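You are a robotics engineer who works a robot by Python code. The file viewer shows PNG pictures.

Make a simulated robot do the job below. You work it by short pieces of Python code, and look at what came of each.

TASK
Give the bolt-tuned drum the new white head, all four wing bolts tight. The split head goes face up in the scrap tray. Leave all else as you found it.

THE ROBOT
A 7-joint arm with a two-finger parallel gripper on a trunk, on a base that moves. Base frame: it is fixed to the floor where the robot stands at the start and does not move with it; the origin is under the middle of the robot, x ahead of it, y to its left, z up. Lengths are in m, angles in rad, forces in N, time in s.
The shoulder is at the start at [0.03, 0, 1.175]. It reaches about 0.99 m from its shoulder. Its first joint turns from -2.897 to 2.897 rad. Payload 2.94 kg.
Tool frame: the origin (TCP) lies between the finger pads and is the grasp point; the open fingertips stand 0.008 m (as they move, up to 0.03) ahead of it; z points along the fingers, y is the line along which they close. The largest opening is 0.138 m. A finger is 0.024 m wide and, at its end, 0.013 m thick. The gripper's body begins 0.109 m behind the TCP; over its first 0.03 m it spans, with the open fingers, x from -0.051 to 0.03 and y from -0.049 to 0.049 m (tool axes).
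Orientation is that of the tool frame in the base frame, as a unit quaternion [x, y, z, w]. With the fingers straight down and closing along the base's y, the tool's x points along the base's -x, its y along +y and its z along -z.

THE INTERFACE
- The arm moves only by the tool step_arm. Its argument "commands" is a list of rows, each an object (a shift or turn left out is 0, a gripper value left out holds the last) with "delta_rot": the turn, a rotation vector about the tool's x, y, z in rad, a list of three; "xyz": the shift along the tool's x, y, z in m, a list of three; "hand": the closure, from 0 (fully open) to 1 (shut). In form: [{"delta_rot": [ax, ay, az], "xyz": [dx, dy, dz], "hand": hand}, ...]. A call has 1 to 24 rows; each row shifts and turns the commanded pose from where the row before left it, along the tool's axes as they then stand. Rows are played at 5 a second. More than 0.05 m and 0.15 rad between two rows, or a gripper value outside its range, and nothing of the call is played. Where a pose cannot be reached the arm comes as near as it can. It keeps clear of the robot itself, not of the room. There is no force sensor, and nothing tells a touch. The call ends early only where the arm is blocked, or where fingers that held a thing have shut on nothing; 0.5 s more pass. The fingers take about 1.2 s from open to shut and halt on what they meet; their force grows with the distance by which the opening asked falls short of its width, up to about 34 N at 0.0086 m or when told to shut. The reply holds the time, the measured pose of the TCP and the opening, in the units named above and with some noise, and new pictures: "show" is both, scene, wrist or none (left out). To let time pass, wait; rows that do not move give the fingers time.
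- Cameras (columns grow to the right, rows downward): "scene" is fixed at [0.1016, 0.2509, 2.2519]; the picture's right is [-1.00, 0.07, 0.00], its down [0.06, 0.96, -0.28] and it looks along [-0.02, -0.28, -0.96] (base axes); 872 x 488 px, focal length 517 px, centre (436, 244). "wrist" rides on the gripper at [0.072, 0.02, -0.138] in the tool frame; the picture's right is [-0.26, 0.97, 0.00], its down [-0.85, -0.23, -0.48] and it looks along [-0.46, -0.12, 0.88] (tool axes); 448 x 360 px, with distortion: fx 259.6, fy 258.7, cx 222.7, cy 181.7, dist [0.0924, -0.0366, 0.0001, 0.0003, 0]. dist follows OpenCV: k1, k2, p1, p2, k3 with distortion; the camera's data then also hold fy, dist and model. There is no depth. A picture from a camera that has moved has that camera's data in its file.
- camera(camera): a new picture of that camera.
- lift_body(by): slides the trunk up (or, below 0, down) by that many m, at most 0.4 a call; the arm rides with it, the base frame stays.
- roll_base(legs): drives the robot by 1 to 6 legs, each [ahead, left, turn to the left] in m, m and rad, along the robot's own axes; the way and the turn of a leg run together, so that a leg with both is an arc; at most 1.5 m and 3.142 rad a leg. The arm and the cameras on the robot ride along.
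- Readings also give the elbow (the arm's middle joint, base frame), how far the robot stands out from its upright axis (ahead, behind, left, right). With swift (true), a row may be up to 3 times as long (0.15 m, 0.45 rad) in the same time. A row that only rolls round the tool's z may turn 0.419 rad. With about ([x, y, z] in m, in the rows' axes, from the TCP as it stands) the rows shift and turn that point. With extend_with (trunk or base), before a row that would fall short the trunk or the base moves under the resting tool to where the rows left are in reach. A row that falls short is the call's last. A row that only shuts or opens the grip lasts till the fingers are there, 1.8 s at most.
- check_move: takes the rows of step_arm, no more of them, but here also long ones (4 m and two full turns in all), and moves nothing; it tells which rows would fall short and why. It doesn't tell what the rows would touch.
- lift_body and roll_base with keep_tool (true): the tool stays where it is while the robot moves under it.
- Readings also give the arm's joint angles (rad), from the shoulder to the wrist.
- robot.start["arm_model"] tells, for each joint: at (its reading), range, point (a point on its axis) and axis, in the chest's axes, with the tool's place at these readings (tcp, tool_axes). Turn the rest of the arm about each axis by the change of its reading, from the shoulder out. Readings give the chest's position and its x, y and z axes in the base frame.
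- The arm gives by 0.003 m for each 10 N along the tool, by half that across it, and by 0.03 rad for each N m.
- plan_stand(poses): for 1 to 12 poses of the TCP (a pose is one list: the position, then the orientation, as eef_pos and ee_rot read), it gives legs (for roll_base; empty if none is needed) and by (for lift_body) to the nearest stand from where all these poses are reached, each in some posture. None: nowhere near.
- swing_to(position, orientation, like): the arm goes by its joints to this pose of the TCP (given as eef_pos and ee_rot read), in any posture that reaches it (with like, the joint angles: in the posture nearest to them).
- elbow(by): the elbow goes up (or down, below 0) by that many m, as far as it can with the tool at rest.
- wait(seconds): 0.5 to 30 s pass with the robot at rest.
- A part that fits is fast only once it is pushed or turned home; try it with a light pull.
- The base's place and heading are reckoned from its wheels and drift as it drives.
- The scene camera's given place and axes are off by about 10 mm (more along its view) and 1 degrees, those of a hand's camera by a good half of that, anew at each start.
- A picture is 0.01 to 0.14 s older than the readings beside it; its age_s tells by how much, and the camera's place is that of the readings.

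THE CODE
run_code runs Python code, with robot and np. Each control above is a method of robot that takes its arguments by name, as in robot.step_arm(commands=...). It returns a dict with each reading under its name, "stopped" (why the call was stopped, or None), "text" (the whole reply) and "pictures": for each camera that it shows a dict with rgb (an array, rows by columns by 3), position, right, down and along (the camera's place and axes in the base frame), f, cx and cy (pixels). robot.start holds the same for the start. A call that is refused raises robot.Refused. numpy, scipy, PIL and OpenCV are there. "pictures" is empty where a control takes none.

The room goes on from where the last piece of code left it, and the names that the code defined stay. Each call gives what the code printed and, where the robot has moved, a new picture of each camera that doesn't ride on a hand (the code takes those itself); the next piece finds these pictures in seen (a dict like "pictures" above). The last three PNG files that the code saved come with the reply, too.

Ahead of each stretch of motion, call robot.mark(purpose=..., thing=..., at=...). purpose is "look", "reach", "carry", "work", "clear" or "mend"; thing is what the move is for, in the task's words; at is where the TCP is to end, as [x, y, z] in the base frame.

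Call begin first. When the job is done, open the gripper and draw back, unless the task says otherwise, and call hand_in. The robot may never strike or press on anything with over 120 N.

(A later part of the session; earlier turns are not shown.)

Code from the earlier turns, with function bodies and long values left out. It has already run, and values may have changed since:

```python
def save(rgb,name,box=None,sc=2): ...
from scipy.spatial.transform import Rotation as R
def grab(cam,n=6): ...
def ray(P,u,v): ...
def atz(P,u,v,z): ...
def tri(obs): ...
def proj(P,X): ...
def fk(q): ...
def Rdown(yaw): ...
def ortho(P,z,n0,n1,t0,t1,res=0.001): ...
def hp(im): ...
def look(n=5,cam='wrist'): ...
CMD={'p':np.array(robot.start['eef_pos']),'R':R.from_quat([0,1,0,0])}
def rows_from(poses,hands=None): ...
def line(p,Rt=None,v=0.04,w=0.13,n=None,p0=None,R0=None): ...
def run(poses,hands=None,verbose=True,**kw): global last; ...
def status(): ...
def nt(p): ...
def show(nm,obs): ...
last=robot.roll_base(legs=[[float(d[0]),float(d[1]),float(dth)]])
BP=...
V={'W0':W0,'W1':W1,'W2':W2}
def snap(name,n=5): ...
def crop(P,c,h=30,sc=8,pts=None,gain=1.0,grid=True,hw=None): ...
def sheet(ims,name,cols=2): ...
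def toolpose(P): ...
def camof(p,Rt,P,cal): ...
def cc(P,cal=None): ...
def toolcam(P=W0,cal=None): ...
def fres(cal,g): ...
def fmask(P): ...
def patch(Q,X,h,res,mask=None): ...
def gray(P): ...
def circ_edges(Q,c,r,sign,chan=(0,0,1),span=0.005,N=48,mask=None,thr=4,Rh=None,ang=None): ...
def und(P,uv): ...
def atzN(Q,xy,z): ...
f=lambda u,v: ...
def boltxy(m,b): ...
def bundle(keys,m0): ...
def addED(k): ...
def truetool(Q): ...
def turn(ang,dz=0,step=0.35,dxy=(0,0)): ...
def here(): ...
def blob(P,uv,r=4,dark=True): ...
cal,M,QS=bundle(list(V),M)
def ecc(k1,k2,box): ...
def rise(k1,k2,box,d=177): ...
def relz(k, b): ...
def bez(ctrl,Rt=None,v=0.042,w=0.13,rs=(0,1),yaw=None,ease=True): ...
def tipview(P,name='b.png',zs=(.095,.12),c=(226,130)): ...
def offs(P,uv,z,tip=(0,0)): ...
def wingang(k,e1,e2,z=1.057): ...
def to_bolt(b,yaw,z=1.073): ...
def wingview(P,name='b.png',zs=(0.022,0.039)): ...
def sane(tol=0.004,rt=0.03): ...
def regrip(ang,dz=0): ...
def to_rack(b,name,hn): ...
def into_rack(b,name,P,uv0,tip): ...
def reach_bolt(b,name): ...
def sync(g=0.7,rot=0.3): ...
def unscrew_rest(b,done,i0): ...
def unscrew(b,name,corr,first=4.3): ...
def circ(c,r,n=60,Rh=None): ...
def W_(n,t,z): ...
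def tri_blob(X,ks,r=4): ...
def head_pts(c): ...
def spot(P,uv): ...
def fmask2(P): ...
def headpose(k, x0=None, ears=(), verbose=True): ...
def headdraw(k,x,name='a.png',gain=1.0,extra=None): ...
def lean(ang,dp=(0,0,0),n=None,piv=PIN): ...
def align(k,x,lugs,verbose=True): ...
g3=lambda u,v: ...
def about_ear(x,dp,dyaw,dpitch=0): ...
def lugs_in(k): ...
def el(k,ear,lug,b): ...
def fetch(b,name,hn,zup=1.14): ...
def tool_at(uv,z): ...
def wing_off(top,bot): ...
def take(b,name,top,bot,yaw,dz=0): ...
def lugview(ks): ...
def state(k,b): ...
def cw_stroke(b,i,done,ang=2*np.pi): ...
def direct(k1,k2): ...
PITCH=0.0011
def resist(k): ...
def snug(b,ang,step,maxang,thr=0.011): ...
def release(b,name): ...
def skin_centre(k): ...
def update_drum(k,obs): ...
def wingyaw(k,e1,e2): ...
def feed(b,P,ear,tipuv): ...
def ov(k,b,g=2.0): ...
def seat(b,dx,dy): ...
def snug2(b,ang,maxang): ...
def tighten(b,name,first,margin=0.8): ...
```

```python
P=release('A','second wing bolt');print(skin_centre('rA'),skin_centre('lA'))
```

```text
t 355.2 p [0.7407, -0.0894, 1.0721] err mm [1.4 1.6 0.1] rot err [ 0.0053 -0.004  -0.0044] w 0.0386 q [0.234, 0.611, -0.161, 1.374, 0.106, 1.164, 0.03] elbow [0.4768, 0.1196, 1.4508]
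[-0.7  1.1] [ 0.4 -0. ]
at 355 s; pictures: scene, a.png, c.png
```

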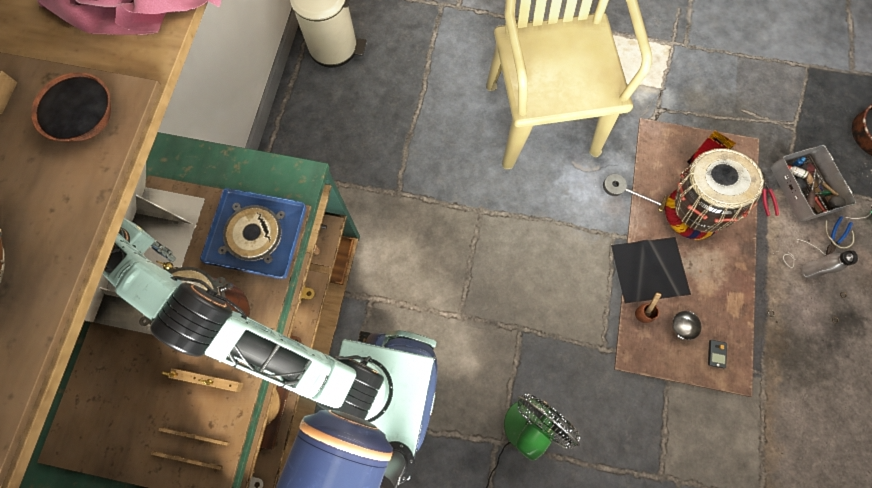

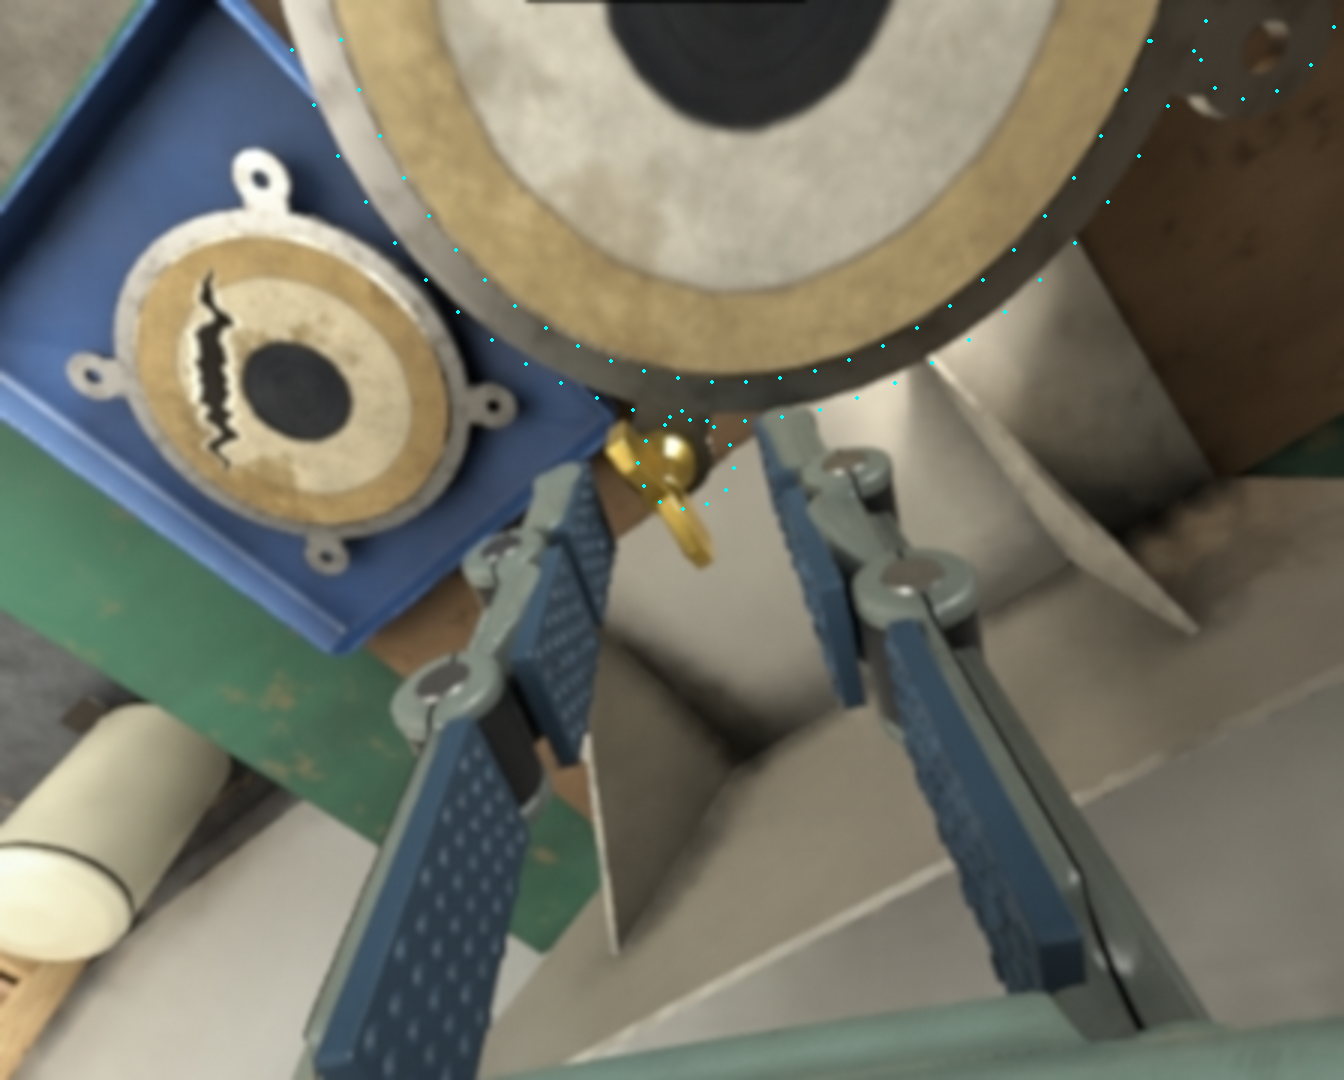

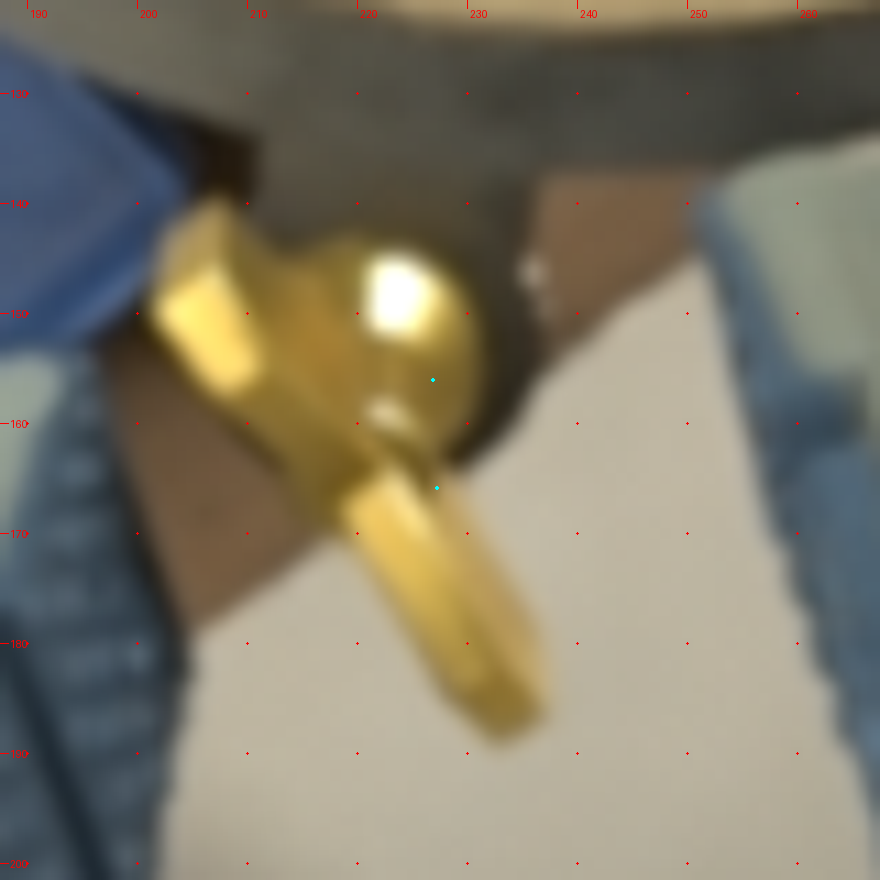

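```python
update_drum('rA',dict(A=(221,152.7),D=g3(1264,46)))
print(wingyaw('rA',(204.5,148),(230.5,183)),wingyaw('lA',(221.5,146),(232,187)),M[5])
ps=fetch('B','third wing bolt','h2',1.16)
```

```text
shift mm [-0.5182  1.3328] deg -3.0811689542426555 res [ 0.2  0.6 -0.2 -0.6]
-0.40699983257092726 -0.312968660963889 -0.35891098281761047
t 358.9 p [0.7005, 0.1833, 0.8845] err mm [-0.7 -0.7 -1.5] rot err [ 0.0014 -0.0042  0.001 ] w 0.0345 q [-0.127, 0.604, 0.024, 2.054, -0.023, 0.478, 0.162] elbow [0.5092, 0.2064, 1.4495]
[0.6994 0.1837 0.8862]
at 359 s; pictures: scene, b.png
```

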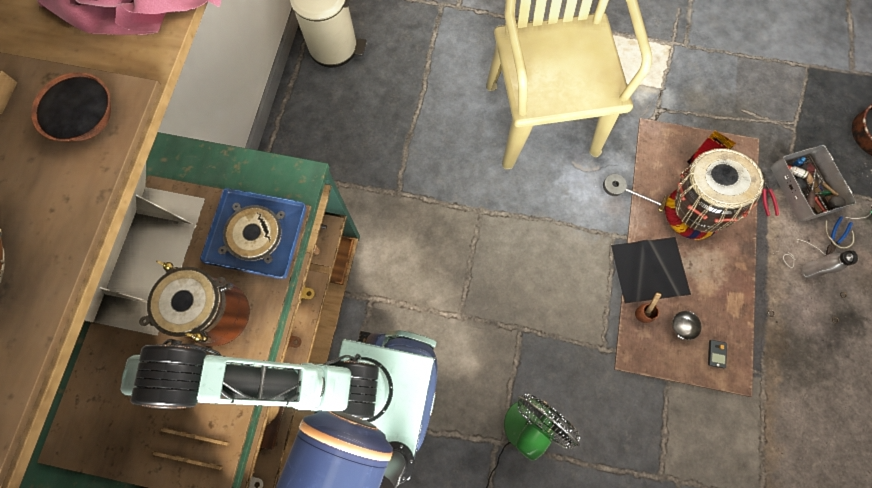

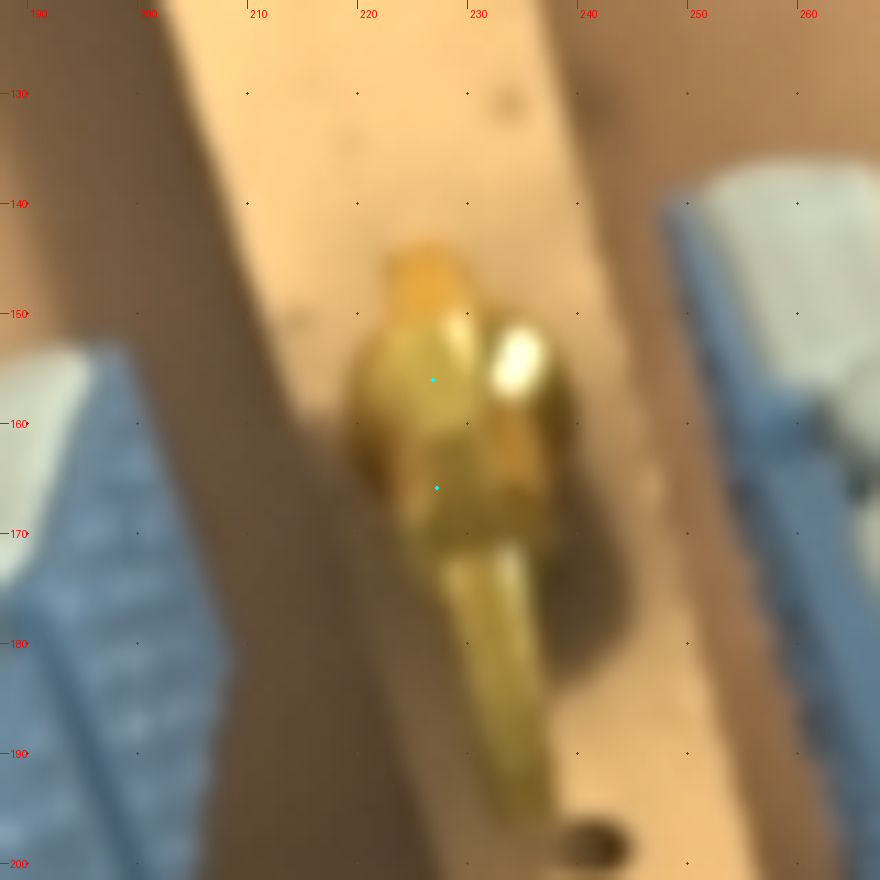

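```python
P=take('B','third wing bolt',(225,143.3),(234,196.3),-0.28,0.0005)
```

```text
[-2.6677  1.7437  0.    ]
t 359.8 p [0.7031, 0.1841, 0.8863] err mm [-0.3 -0.5  0.1] rot err [ 0.0009 -0.003   0.001 ] w 0.0092 q [-0.129, 0.607, 0.024, 2.044, -0.023, 0.487, 0.164] elbow [0.5067, 0.2062, 1.4497]
t 363.7 p [0.6061, -0.0411, 1.1507] err mm [ 1.1  0.4 -1.3] rot err [-0.0105 -0.0026  0.001 ] w 0.0092 q [0.241, 0.173, -0.208, 1.789, 0.035, 1.178, -0.464] elbow [0.3605, 0.1881, 1.5211]
[ 0.6058 -0.0417  1.1504] [-0.006  -0.0004  0.002 ]
at 364 s; pictures: scene, b.png, a.png
```

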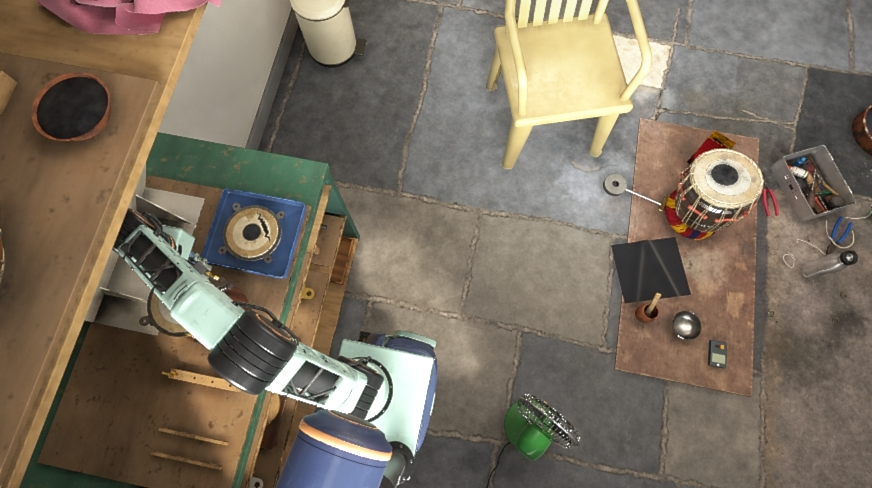

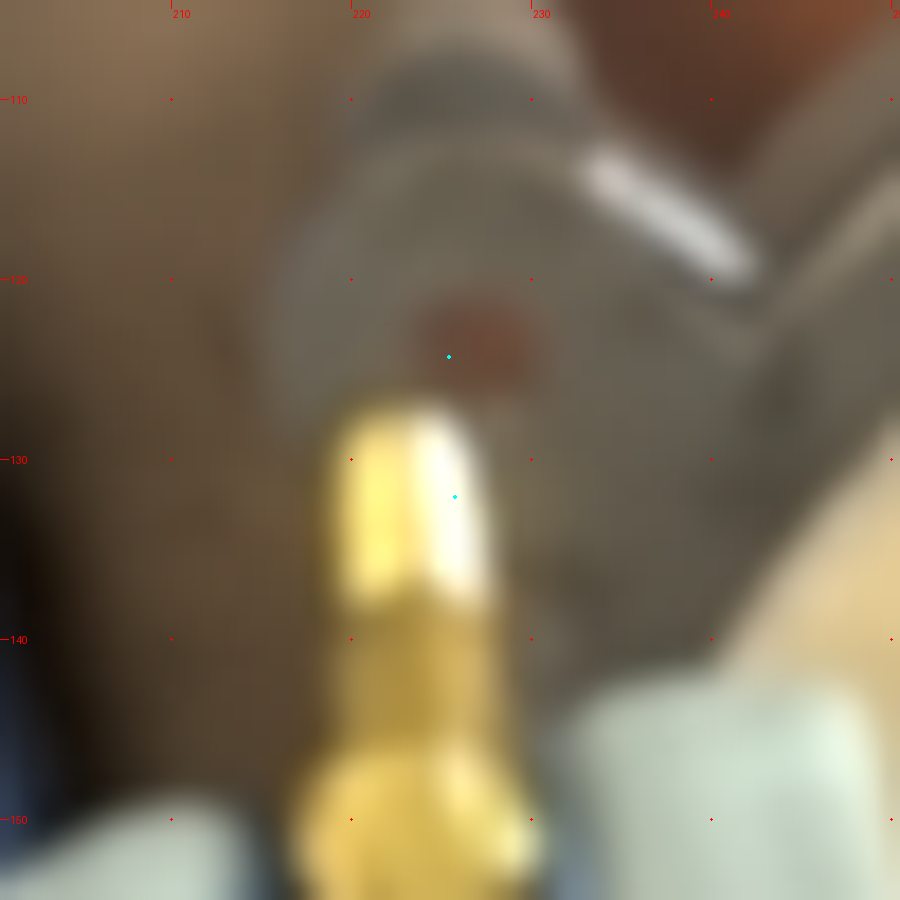

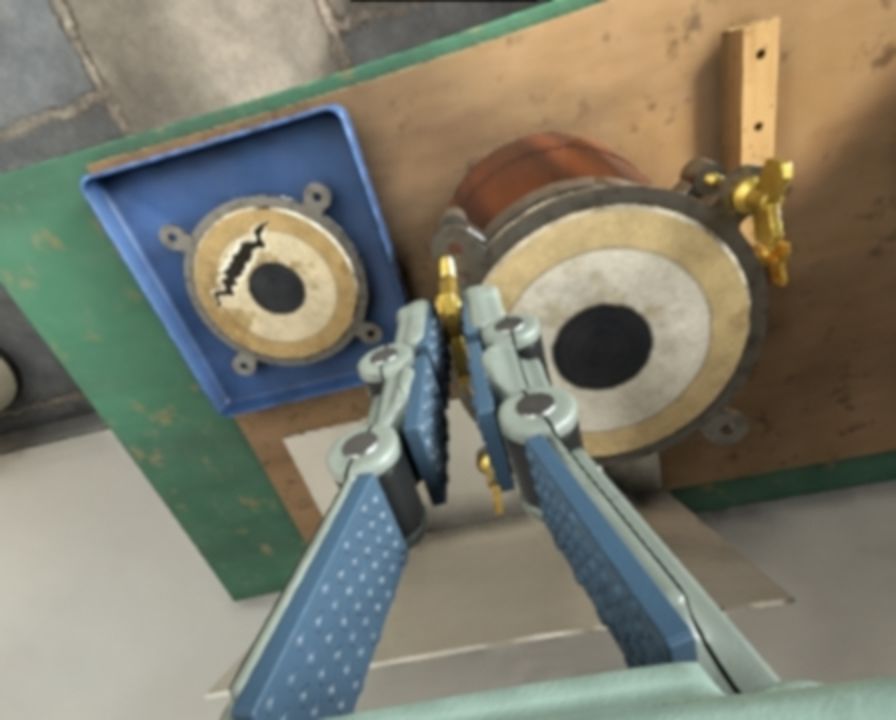

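```python
TIP={}
def ov(k,b,g=1.6):
    Q=cc(k);p,Rt=toolpose(V[k]);tip=p+Rt.apply(TIP[b])
    return crop(V[k],(226,135),25,13,proj(Q,np.vstack([circ([*tip[:2],1.031],0.0113,16),circ([*tip[:2],0.99],0.0082,14)])),gain=g)
def feed(b,P,ear,tipuv,hub=(0,-0.0004)):
    tp=tool_at(tipuv,0.095);TIP[b]=tp;d=offs(P,ear,1.031,tp[:2]);print(tp*1e3,d*1e3)
    ax=tp-np.r_[hub,0.023];ax/=np.linalg.norm(ax);aw=0.5*(toolpose(P)[1].apply(ax)+P['R'].apply(ax))
    Rn=R.from_rotvec(0.85*np.cross(aw,[0,0,-1]))*CMD['R']
    p1=CMD['p']+[d[0],d[1],-0.010]+CMD['R'].apply(tp)-Rn.apply(tp)
    run([(p1,Rn)]+line([*p1[:2],1.121],p0=p1,R0=Rn,v=0.006));P=snap('i'+b)
    if last['eef_pos'][2]>CMD['p'][2]+0.0028: print('blocked');tipview(P);return
    run(line([*p1[:2],1.092],v=0.01));P=snap('j'+b);state('j'+b,b)
    sheet([ov('i'+b,b),ov('j'+b,b)],'b.png',2);return P
P=feed('B',P,(227,124.7),(222.8,130.3),(0.0005,-0.0004))
```

```text
[ 2.4052 -2.1983 95.    ] [  3.9195   2.5298 -24.3699]
t 365.0 p [0.608, -0.0398, 1.1206] err mm [ 0.9  1.1 -0.4] rot err [-0.0023  0.0001 -0.0014] w 0.0092 q [0.258, 0.199, -0.206, 1.845, 0.079, 1.094, -0.501] elbow [0.3633, 0.1809, 1.5204]
t 366.0 p [0.6076, -0.04, 1.0917] err mm [ 0.5  0.9 -0.3] rot err [-0.0043  0.0003  0.0005] w 0.0092 q [0.26, 0.232, -0.202, 1.894, 0.087, 1.016, -0.51] elbow [0.3727, 0.1744, 1.5152]
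jB rel [ 1.01  0.94 58.14] p [ 0.607  -0.0393  1.0917] yawerr 0.003 w 0.0092
at 366 s; pictures: scene, b.png
```

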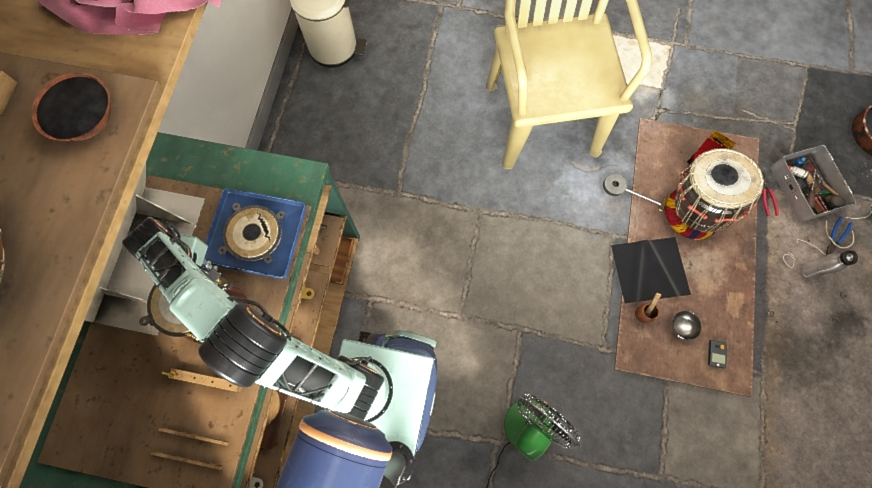

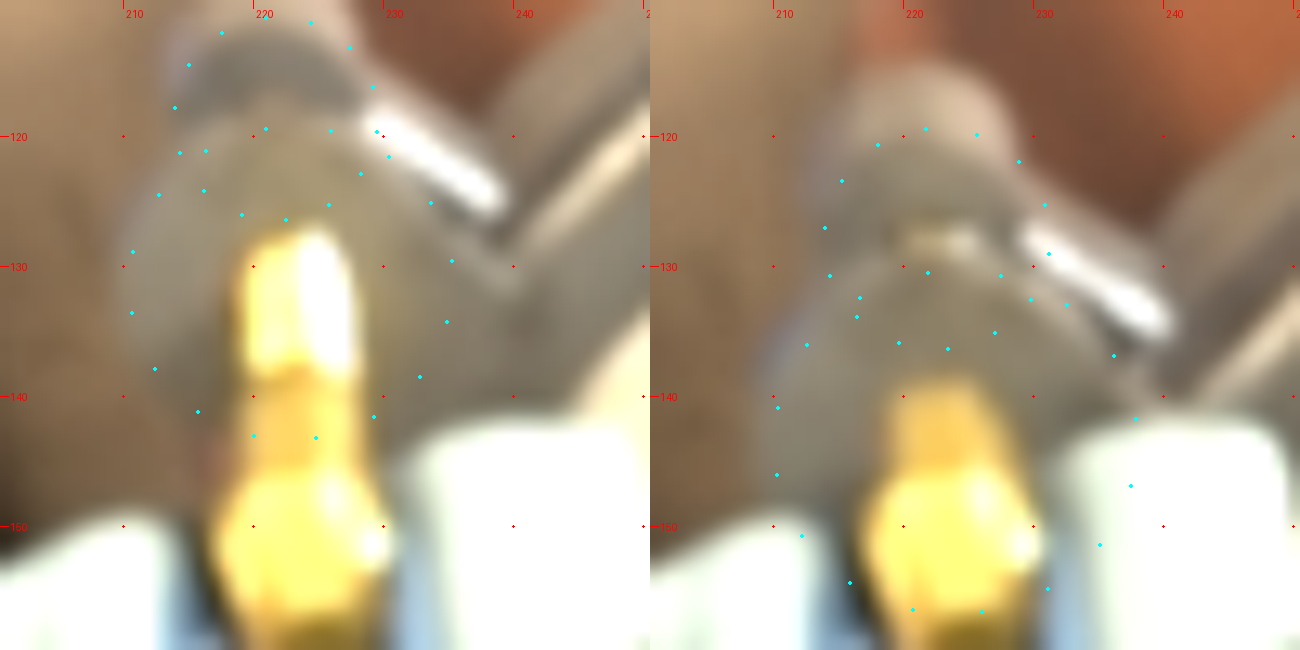

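```python
print(seat('B',-0.0006,-0.0013))
```

```text
t 367.2 p [0.6075, -0.0415, 1.082] err mm [0.2 0.8 0. ] rot err [-0.002   0.002   0.0006] w 0.0092 q [0.265, 0.248, -0.202, 1.902, 0.093, 0.991, -0.518] elbow [0.381, 0.1726, 1.5149]
1.0822121497001902
t 367.9 p [0.6063, -0.0422, 1.0765] err mm [-1.   0.1  1.2] rot err [-0.0037  0.0043  0.0006] w 0.0092 q [0.265, 0.255, -0.202, 1.909, 0.093, 0.977, -0.518] elbow [0.3794, 0.1713, 1.5129]
lB rel [-0.74 -0.94 43.56] p [ 0.6062 -0.0413  1.0777] yawerr 0.0009 w 0.0092
True
at 368 s; pictures: scene, b.png
```

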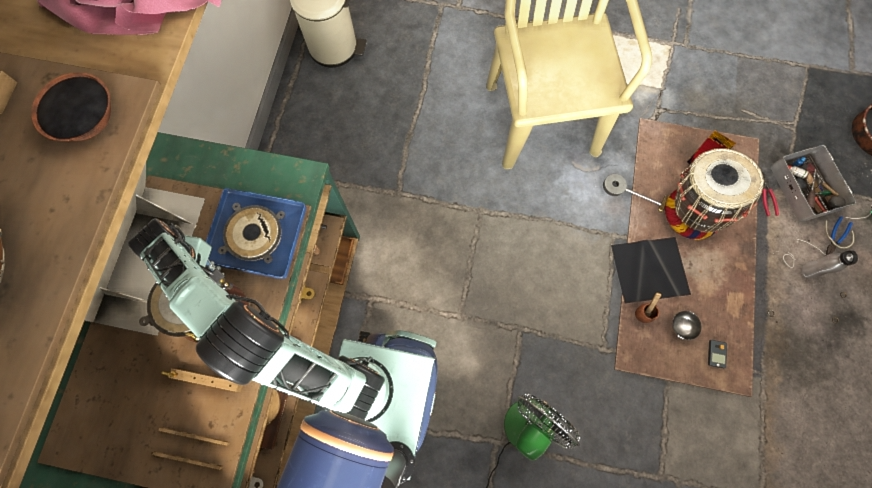

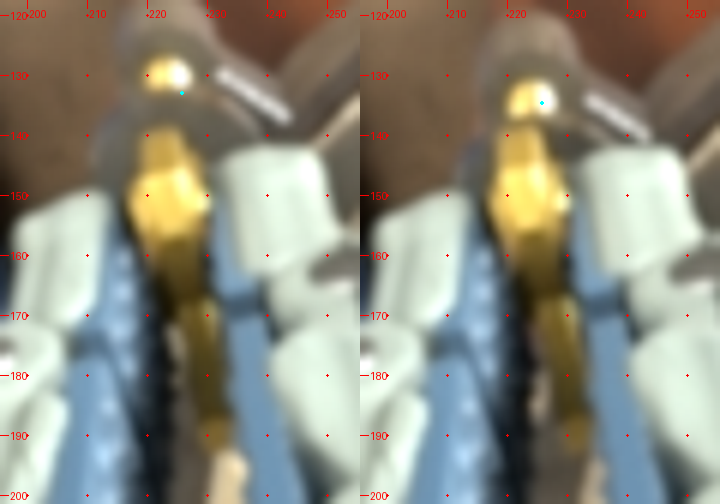

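```python
def snug2(b,ang,maxang):
    step=0.22
    while ang+step<=maxang:
        ok=run(turn(-step,-PITCH*step/6.283,0.3),verbose=False);ang+=step;k='u%s%.2f'%(b,ang);snap(k,3);r=resist(k)
        print('over 4 turns',round(ang-8*np.pi,2),'resist',round(r,4),'w',last['grip_width'],'p',last['eef_pos'])
        if not ok or r>0.023 or last['grip_width']>0.012:break
        step=0.08 if last['grip_width']>0.00935 else 0.15
    return k
def upright(name,b):
    robot.mark(purpose='work',thing=name,at=[*map(float,BP[b]),1.072])
    e=np.mean([(toolpose(V[k+b])[1]*V[k+b]['cmd']['R'].inv()).as_rotvec() for k in 'ijk'],0);CMD['R']=R.from_rotvec([e[0],e[1],0])*CMD['R']
    Rn=Rdown(-0.28);run([(CMD['p']+CMD['R'].apply([0,0,.023])-Rn.apply([0,0,.023]),Rn)])
upright('third wing bolt','B')
if sane(): k=tighten('B','third wing bolt',3.55,0.0)
```

```text
t 368.4 p [0.6068, -0.0421, 1.0765] err mm [-1.1 -0.1  1.2] rot err [ 0.0076 -0.0031 -0.0029] w 0.0092 q [0.253, 0.262, -0.204, 1.899, 0.072, 0.991, -0.492] elbow [0.382, 0.1702, 1.5117]
t 370.8 p [0.606, -0.041, 1.0768] err mm [-1.9  1.   1.5] rot err [0.0044 0.0005 0.0006] w 0.0092 q [-0.276, 0.36, -0.841, 1.901, 0.312, 1.025, 2.843] elbow [0.4269, 0.2129, 1.5035]
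t 376.5 p [0.6095, -0.0421, 1.0741] err mm [ 2.5 -0.5 -2.1] rot err [ 0.0001  0.0063 -0.0013] w 0.0092 q [0.859, 0.295, 0.511, 1.899, -0.175, 0.995, -3.005] elbow [0.3493, 0.1273, 1.5102]
t 380.4 p [0.6081, -0.0432, 1.0739] err mm [ 1.1 -1.6 -0.9] rot err [ 0.0012 -0.0026 -0.0076] w 0.0092 q [0.052, 0.284, -0.436, 1.904, 0.147, 0.983, 2.997] elbow [0.3965, 0.1847, 1.5126]
sB2 rel [ 2.11 -1.96 42.51] p [ 0.6081 -0.0427  1.0758] yawerr -0.0023 w 0.0092
tB2 rel [ 1.99 -2.22 41.49] p [ 0.6081 -0.0424  1.0748] yawerr -0.0049 w 0.0092
sink [-0.23 -0.04 -1.03]
t 385.5 p [0.6075, -0.0421, 1.0728] err mm [-0.2  0.2 -2.3] rot err [0.0039 0.005  0.0006] w 0.0092 q [0.866, 0.298, 0.52, 1.901, -0.175, 0.991, -3.007] elbow [0.3479, 0.1232, 1.5111]
t 389.4 p [0.6079, -0.042, 1.0725] err mm [ 0.2  0.3 -1.2] rot err [ 0.0005 -0.0044 -0.0076] w 0.0092 q [0.051, 0.284, -0.438, 1.908, 0.147, 0.977, 2.997] elbow [0.3965, 0.1841, 1.5086]
sB3 rel [ 1.93 -2.05 40.49] p [ 0.6082 -0.0421  1.0734] yawerr 0.0019 w 0.0092
tB3 rel [ 1.74 -2.   39.59] p [ 0.6077 -0.0426  1.0738] yawerr -0.0051 w 0.0092
sink [-0.21  0.09 -0.95]
t 394.5 p [0.6082, -0.0428, 1.0714] err mm [ 0.5 -0.5 -2.6] rot err [0.0026 0.0012 0.0032] w 0.0092 q [0.866, 0.298, 0.517, 1.909, -0.176, 0.979, -3.009] elbow [0.349, 0.1241, 1.5115]
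t 398.1 p [0.6086, -0.0425, 1.0711] err mm [ 0.9 -0.2 -1.5] rot err [ 0.0038 -0.0013 -0.005 ] w 0.0092 q [0.044, 0.29, -0.447, 1.908, 0.154, 0.977, 2.99] elbow [0.4004, 0.1849, 1.5085]
sB4 rel [ 1.52 -1.65 38.47] p [ 0.6081 -0.042   1.071 ] yawerr 0.0029 w 0.0092
tB4 rel [ 1.44 -1.68 37.45] p [ 0.6076 -0.0433  1.0718] yawerr -0.0039 w 0.0092
sink [-0.06 -0.04 -1.01]
t 403.5 p [0.6078, -0.0418, 1.0718] err mm [-0.2  0.9 -1.1] rot err [ 0.0012 -0.0026 -0.0013] w 0.0092 q [0.86, 0.293, 0.51, 1.908, -0.169, 0.981, -3.012] elbow [0.3475, 0.1243, 1.5062]
t 405.3 p [0.6048, -0.0402, 1.0717] err mm [-3.2  2.5 -0.4] rot err [0.0028 0.0057 0.0092] w 0.0095 q [0.478, 0.264, 0.063, 1.909, -0.021, 0.976, -0.421] elbow [0.3732, 0.1558, 1.5147]
sB5 rel [ 1.56 -1.75 39.68] p [ 0.6084 -0.0425  1.0735] yawerr 0.0001 w 0.0092
tB5 rel [-1.98 -0.12 39.23] p [ 0.6053 -0.0405  1.0722] yawerr 0.008 w 0.0095
0.008627801757279932
over 4 turns 0.22 resist 0.012 w 0.0095 p [0.6049, -0.0401, 1.0717]
over 4 turns 0.3 resist 0.02 w 0.0095 p [0.6051, -0.0402, 1.0717]
over 4 turns 0.38 resist 0.0364 w 0.011 p [0.6052, -0.04, 1.0718]
at 407 s; pictures: scene, b.png
```

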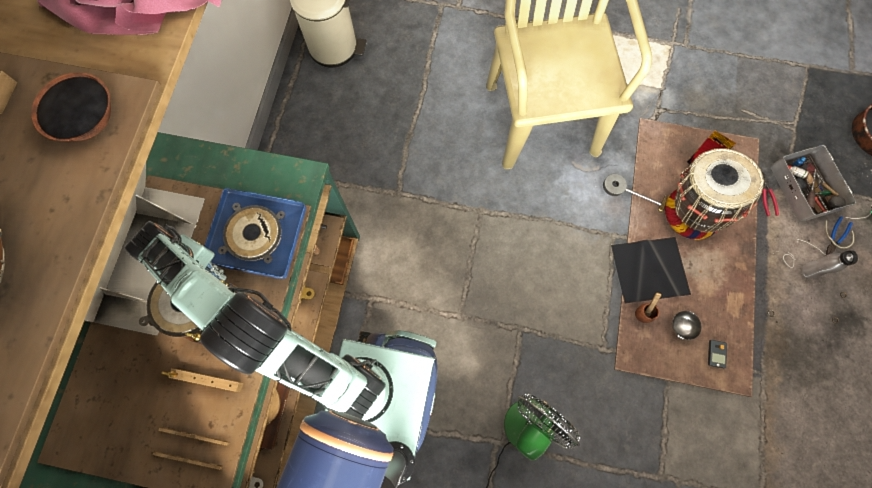

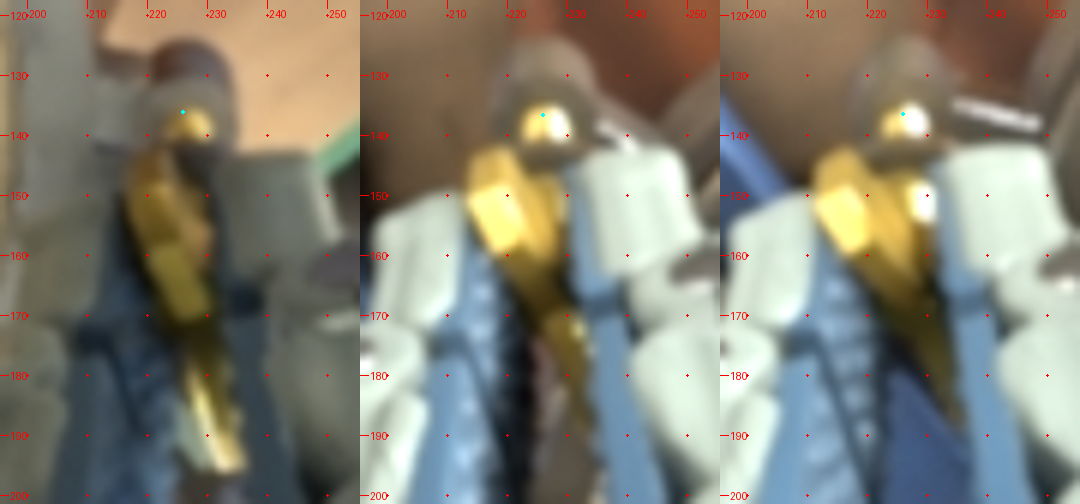

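```python
P=release('B','third wing bolt');print(skin_centre('rB'),skin_centre('lB'))
```

```text
t 407.8 p [0.6083, -0.0425, 1.0725] err mm [0.3 0.2 0.5] rot err [-0.0013 -0.0038  0.0019] w 0.0388 q [0.428, 0.262, 0.003, 1.909, 0.0, 0.967, -0.051] elbow [0.3718, 0.161, 1.5138]
[2.1 0.9] [2.4 1.2]
at 408 s; pictures: scene, a.png, c.png
```

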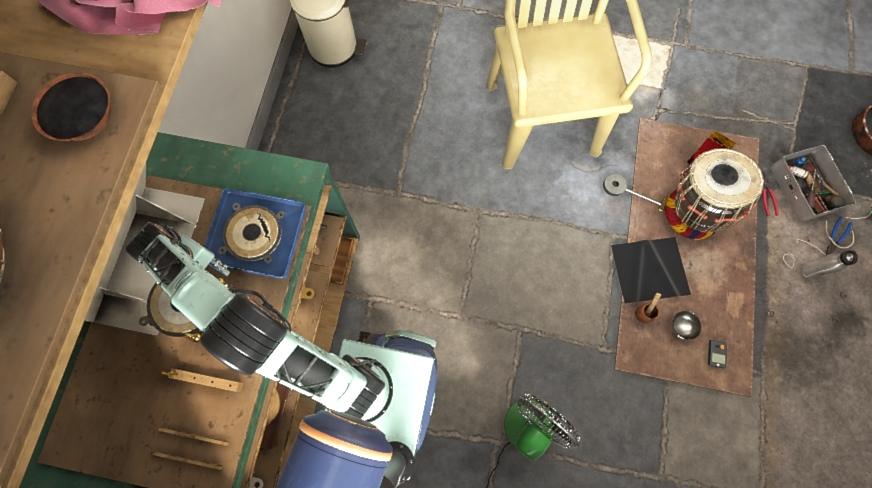

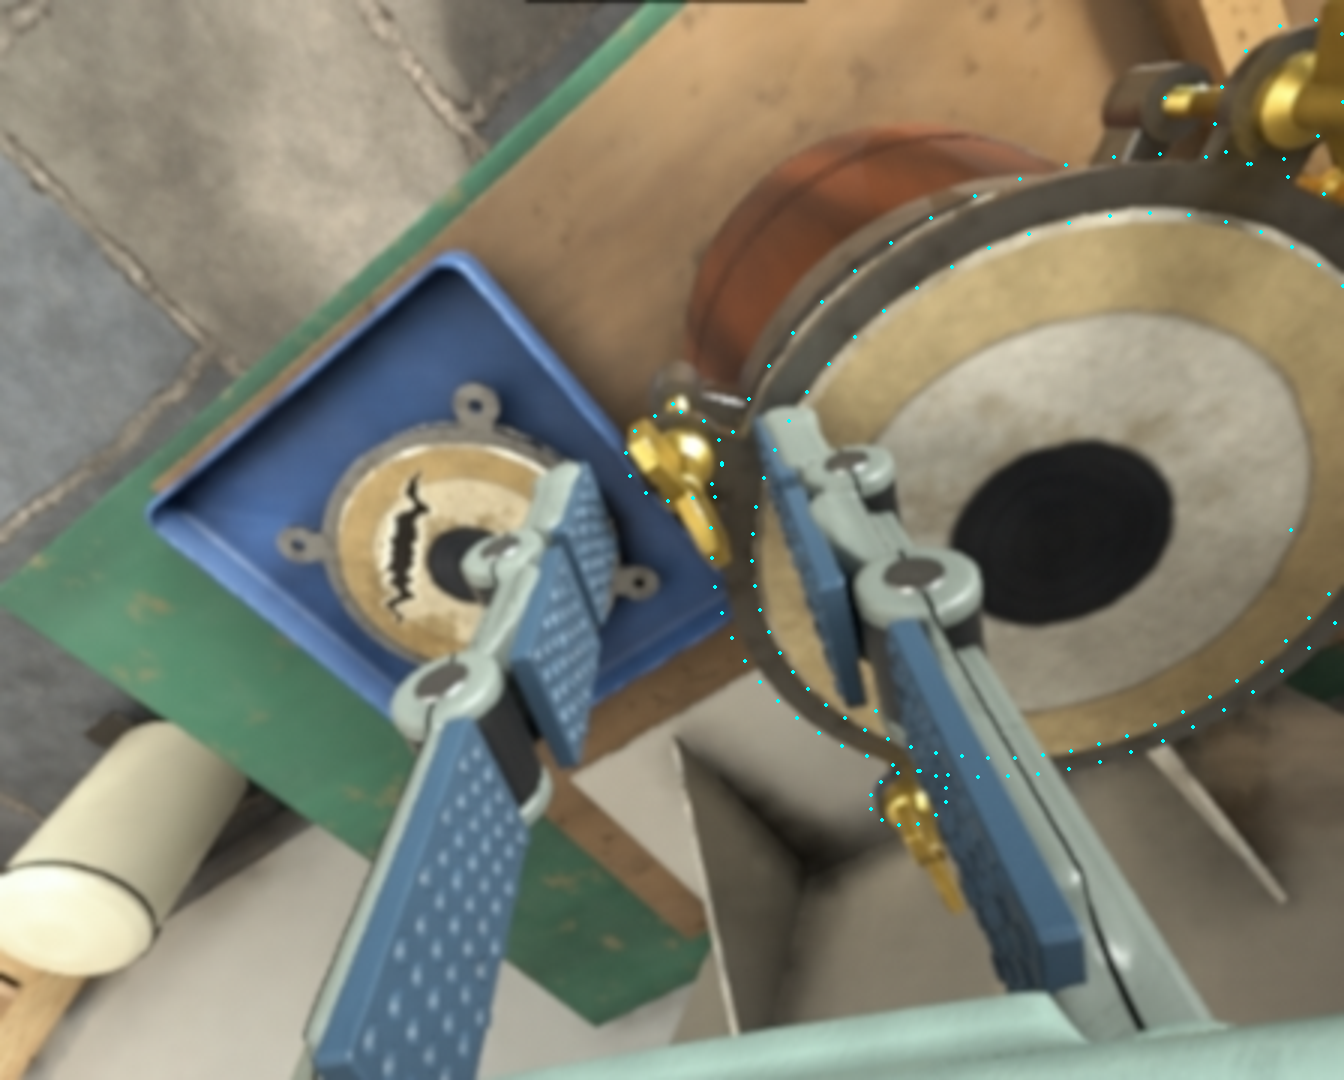

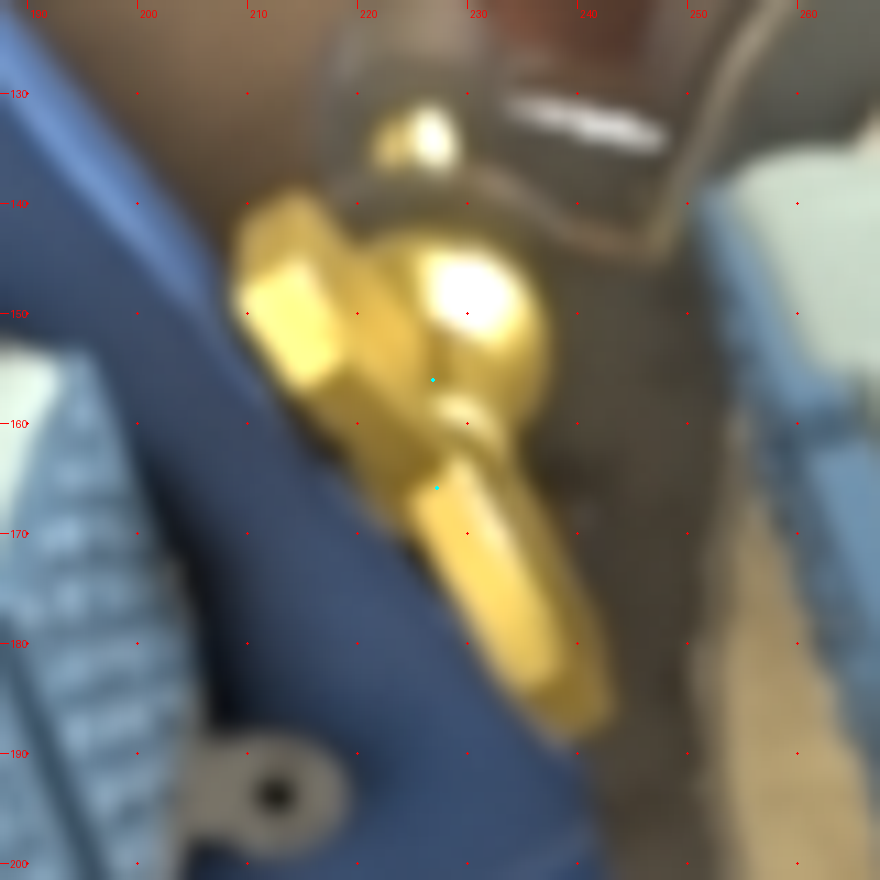

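```python
print(wingyaw('rB',(212.3,147),(236,183)),wingyaw('lB',(222.5,146),(231.5,187)))
for b in BP:BP[b]=BP[b]+[0.0013,0.0005]
M[:2]+=[0.0013,0.0005]
ps=fetch('D','fourth wing bolt','h4',1.15)
```

```text
-0.38752237497731645 -0.3440054012801024
t 411.3 p [0.7987, 0.1587, 0.8858] err mm [ 1.1  2.2 -0.2] rot err [0.0023 0.0017 0.001 ] w 0.0348 q [0.01, 0.792, 0.187, 1.667, -0.206, 0.707, 0.274] elbow [0.549, 0.166, 1.4045]
[0.7973 0.1587 0.8883]
at 411 s; pictures: scene, b.png
```

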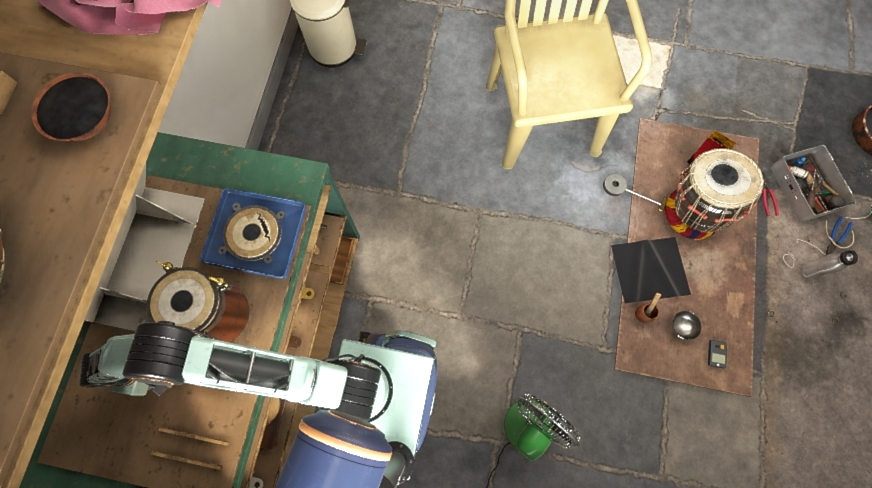

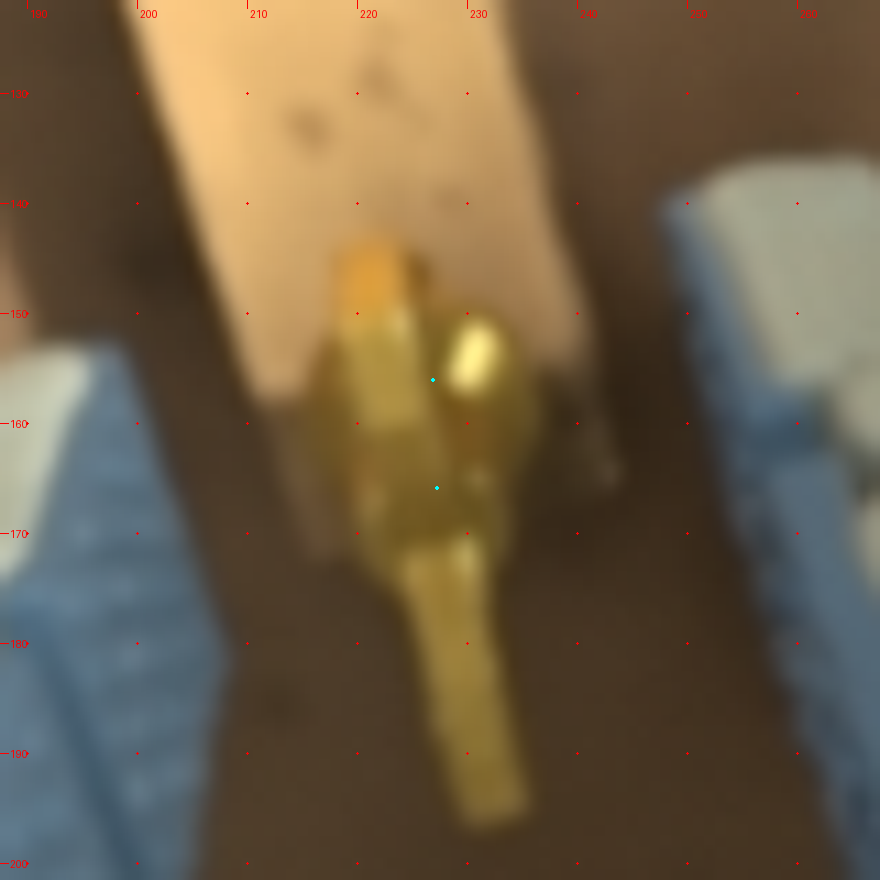

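```python
P=take('D','fourth wing bolt',(221,143.3),(232,196.3),-0.28,0.0)
```

```text
[-2.1262 -0.2174  0.    ]
t 412.2 p [0.7995, 0.1573, 0.8862] err mm [-0.4  0.1 -0.7] rot err [0.0016 0.0009 0.0005] w 0.0093 q [0.01, 0.798, 0.187, 1.658, -0.206, 0.71, 0.272] elbow [0.5488, 0.165, 1.4041]
t 415.5 p [0.7843, 0.0391, 1.1503] err mm [-0.5 -1.  -1.7] rot err [0.0042 0.0014 0.001 ] w 0.0093 q [0.241, 0.494, 0.218, 1.335, -0.103, 1.325, -0.03] elbow [0.4535, 0.1475, 1.4762]
[0.7836 0.0402 1.1511] [0.0037 0.0008 0.0029]
at 415 s; pictures: scene, b.png, a.png
```

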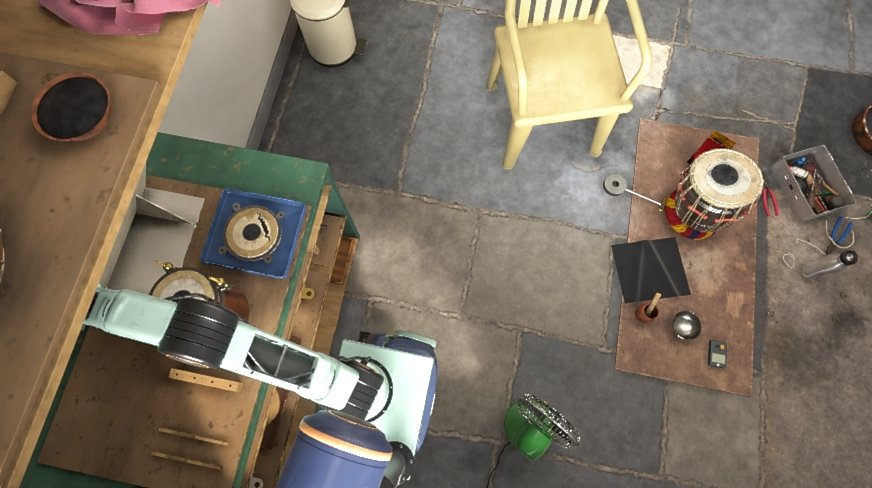

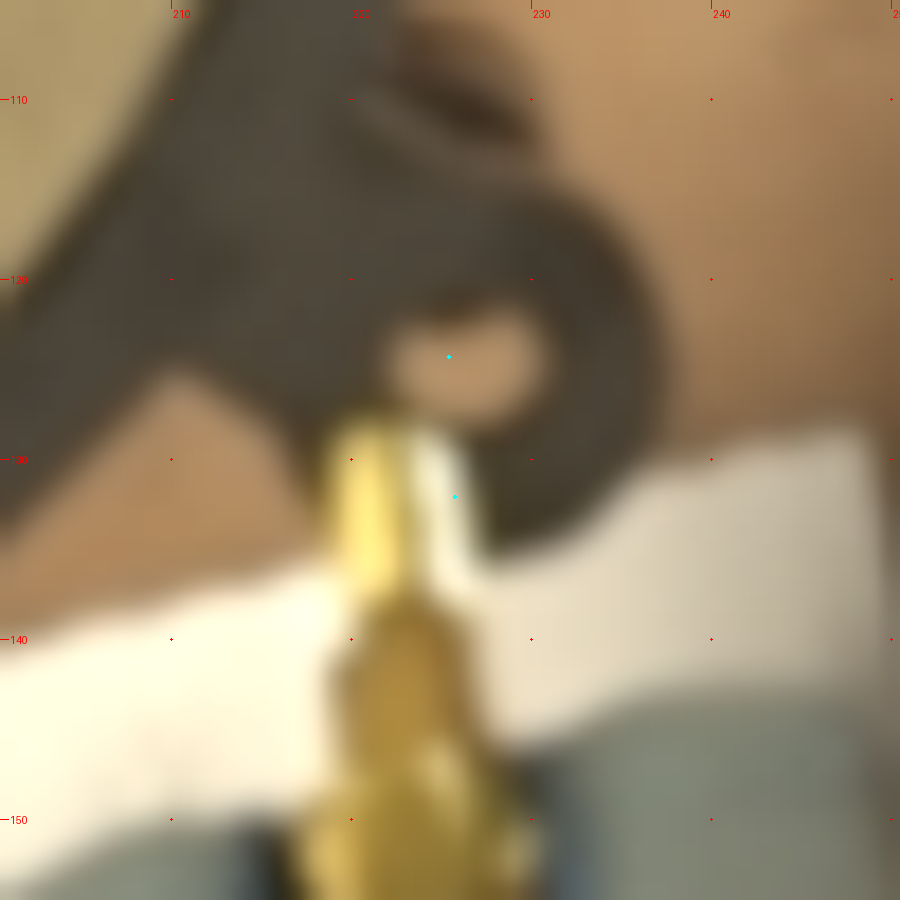

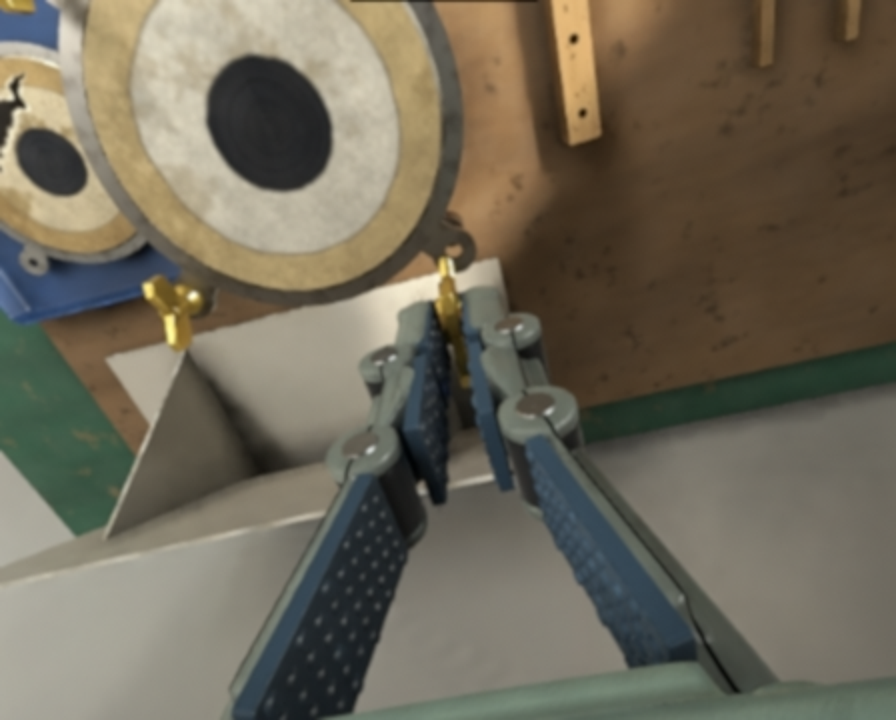

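```python
P=feed('D',P,(226.0,124.9),(222.4,131.0),(0.0003,-0.0005))
```

```text
[ 1.8643 -2.729  95.    ] [  3.3605   2.3622 -25.1014]
t 416.8 p [0.7867, 0.0403, 1.1202] err mm [ 1.6 -0.2 -0.8] rot err [ 0.0004 -0.0013  0.0004] w 0.0093 q [0.257, 0.501, 0.22, 1.415, -0.084, 1.218, -0.042] elbow [0.4531, 0.1454, 1.4722]
t 417.8 p [0.7873, 0.0414, 1.0902] err mm [ 2.2  0.9 -1.8] rot err [0.0007 0.0007 0.0004] w 0.0093 q [0.253, 0.525, 0.215, 1.463, -0.089, 1.145, -0.038] elbow [0.4608, 0.1406, 1.4689]
jD rel [ 0.75  0.15 56.28] p [0.7859 0.0407 1.0917] yawerr 0.0021 w 0.0093
at 418 s; pictures: scene, b.png
```

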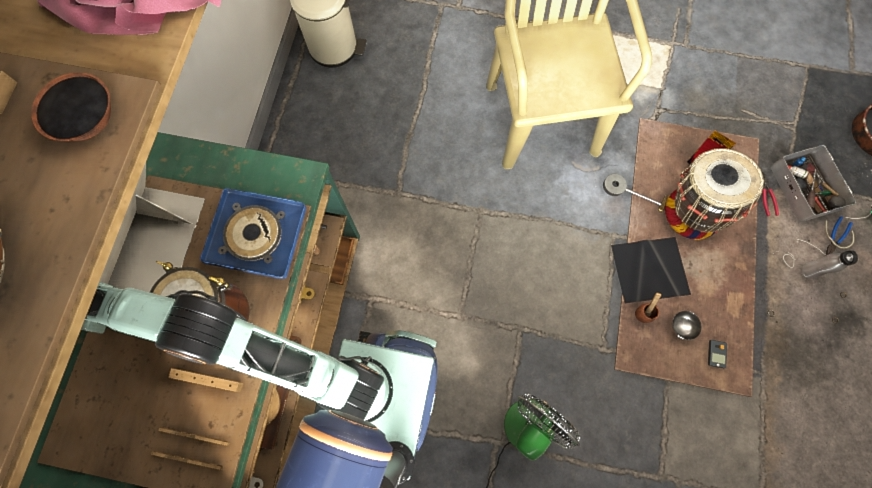

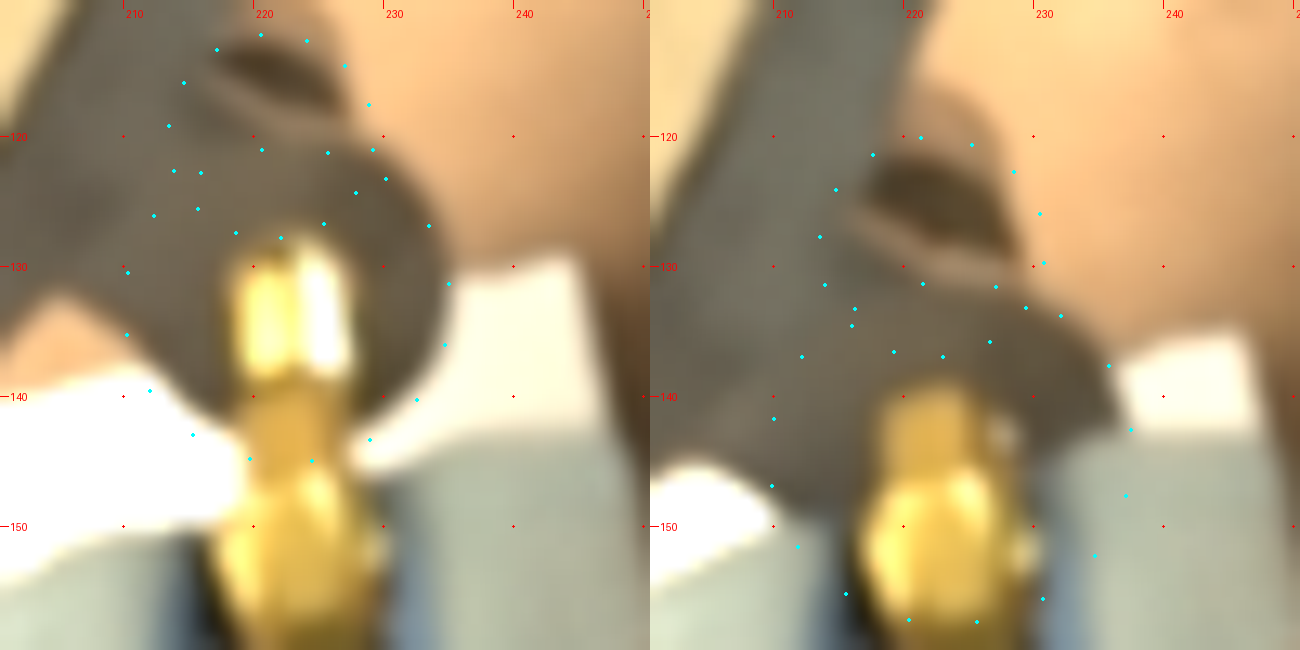

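```python
print(seat('D',-0.0008,-0.0016))
```

```text
t 418.9 p [0.786, 0.0384, 1.0793] err mm [ 0.5 -0.4 -2.7] rot err [ 0.0004 -0.0013  0.0004] w 0.0093 q [0.255, 0.532, 0.211, 1.48, -0.089, 1.121, -0.042] elbow [0.4632, 0.1395, 1.4646]
1.0798734807304595
t 419.6 p [0.786, 0.039, 1.0776] err mm [ 0.5  0.2 -0. ] rot err [-0.0022 -0.005   0.0023] w 0.0093 q [0.257, 0.534, 0.211, 1.485, -0.091, 1.114, -0.042] elbow [0.4638, 0.1368, 1.4661]
lD rel [-0.52 -1.6  44.74] p [0.7843 0.0384 1.078 ] yawerr 0.0023 w 0.0093
True
at 420 s; pictures: scene, b.png
```

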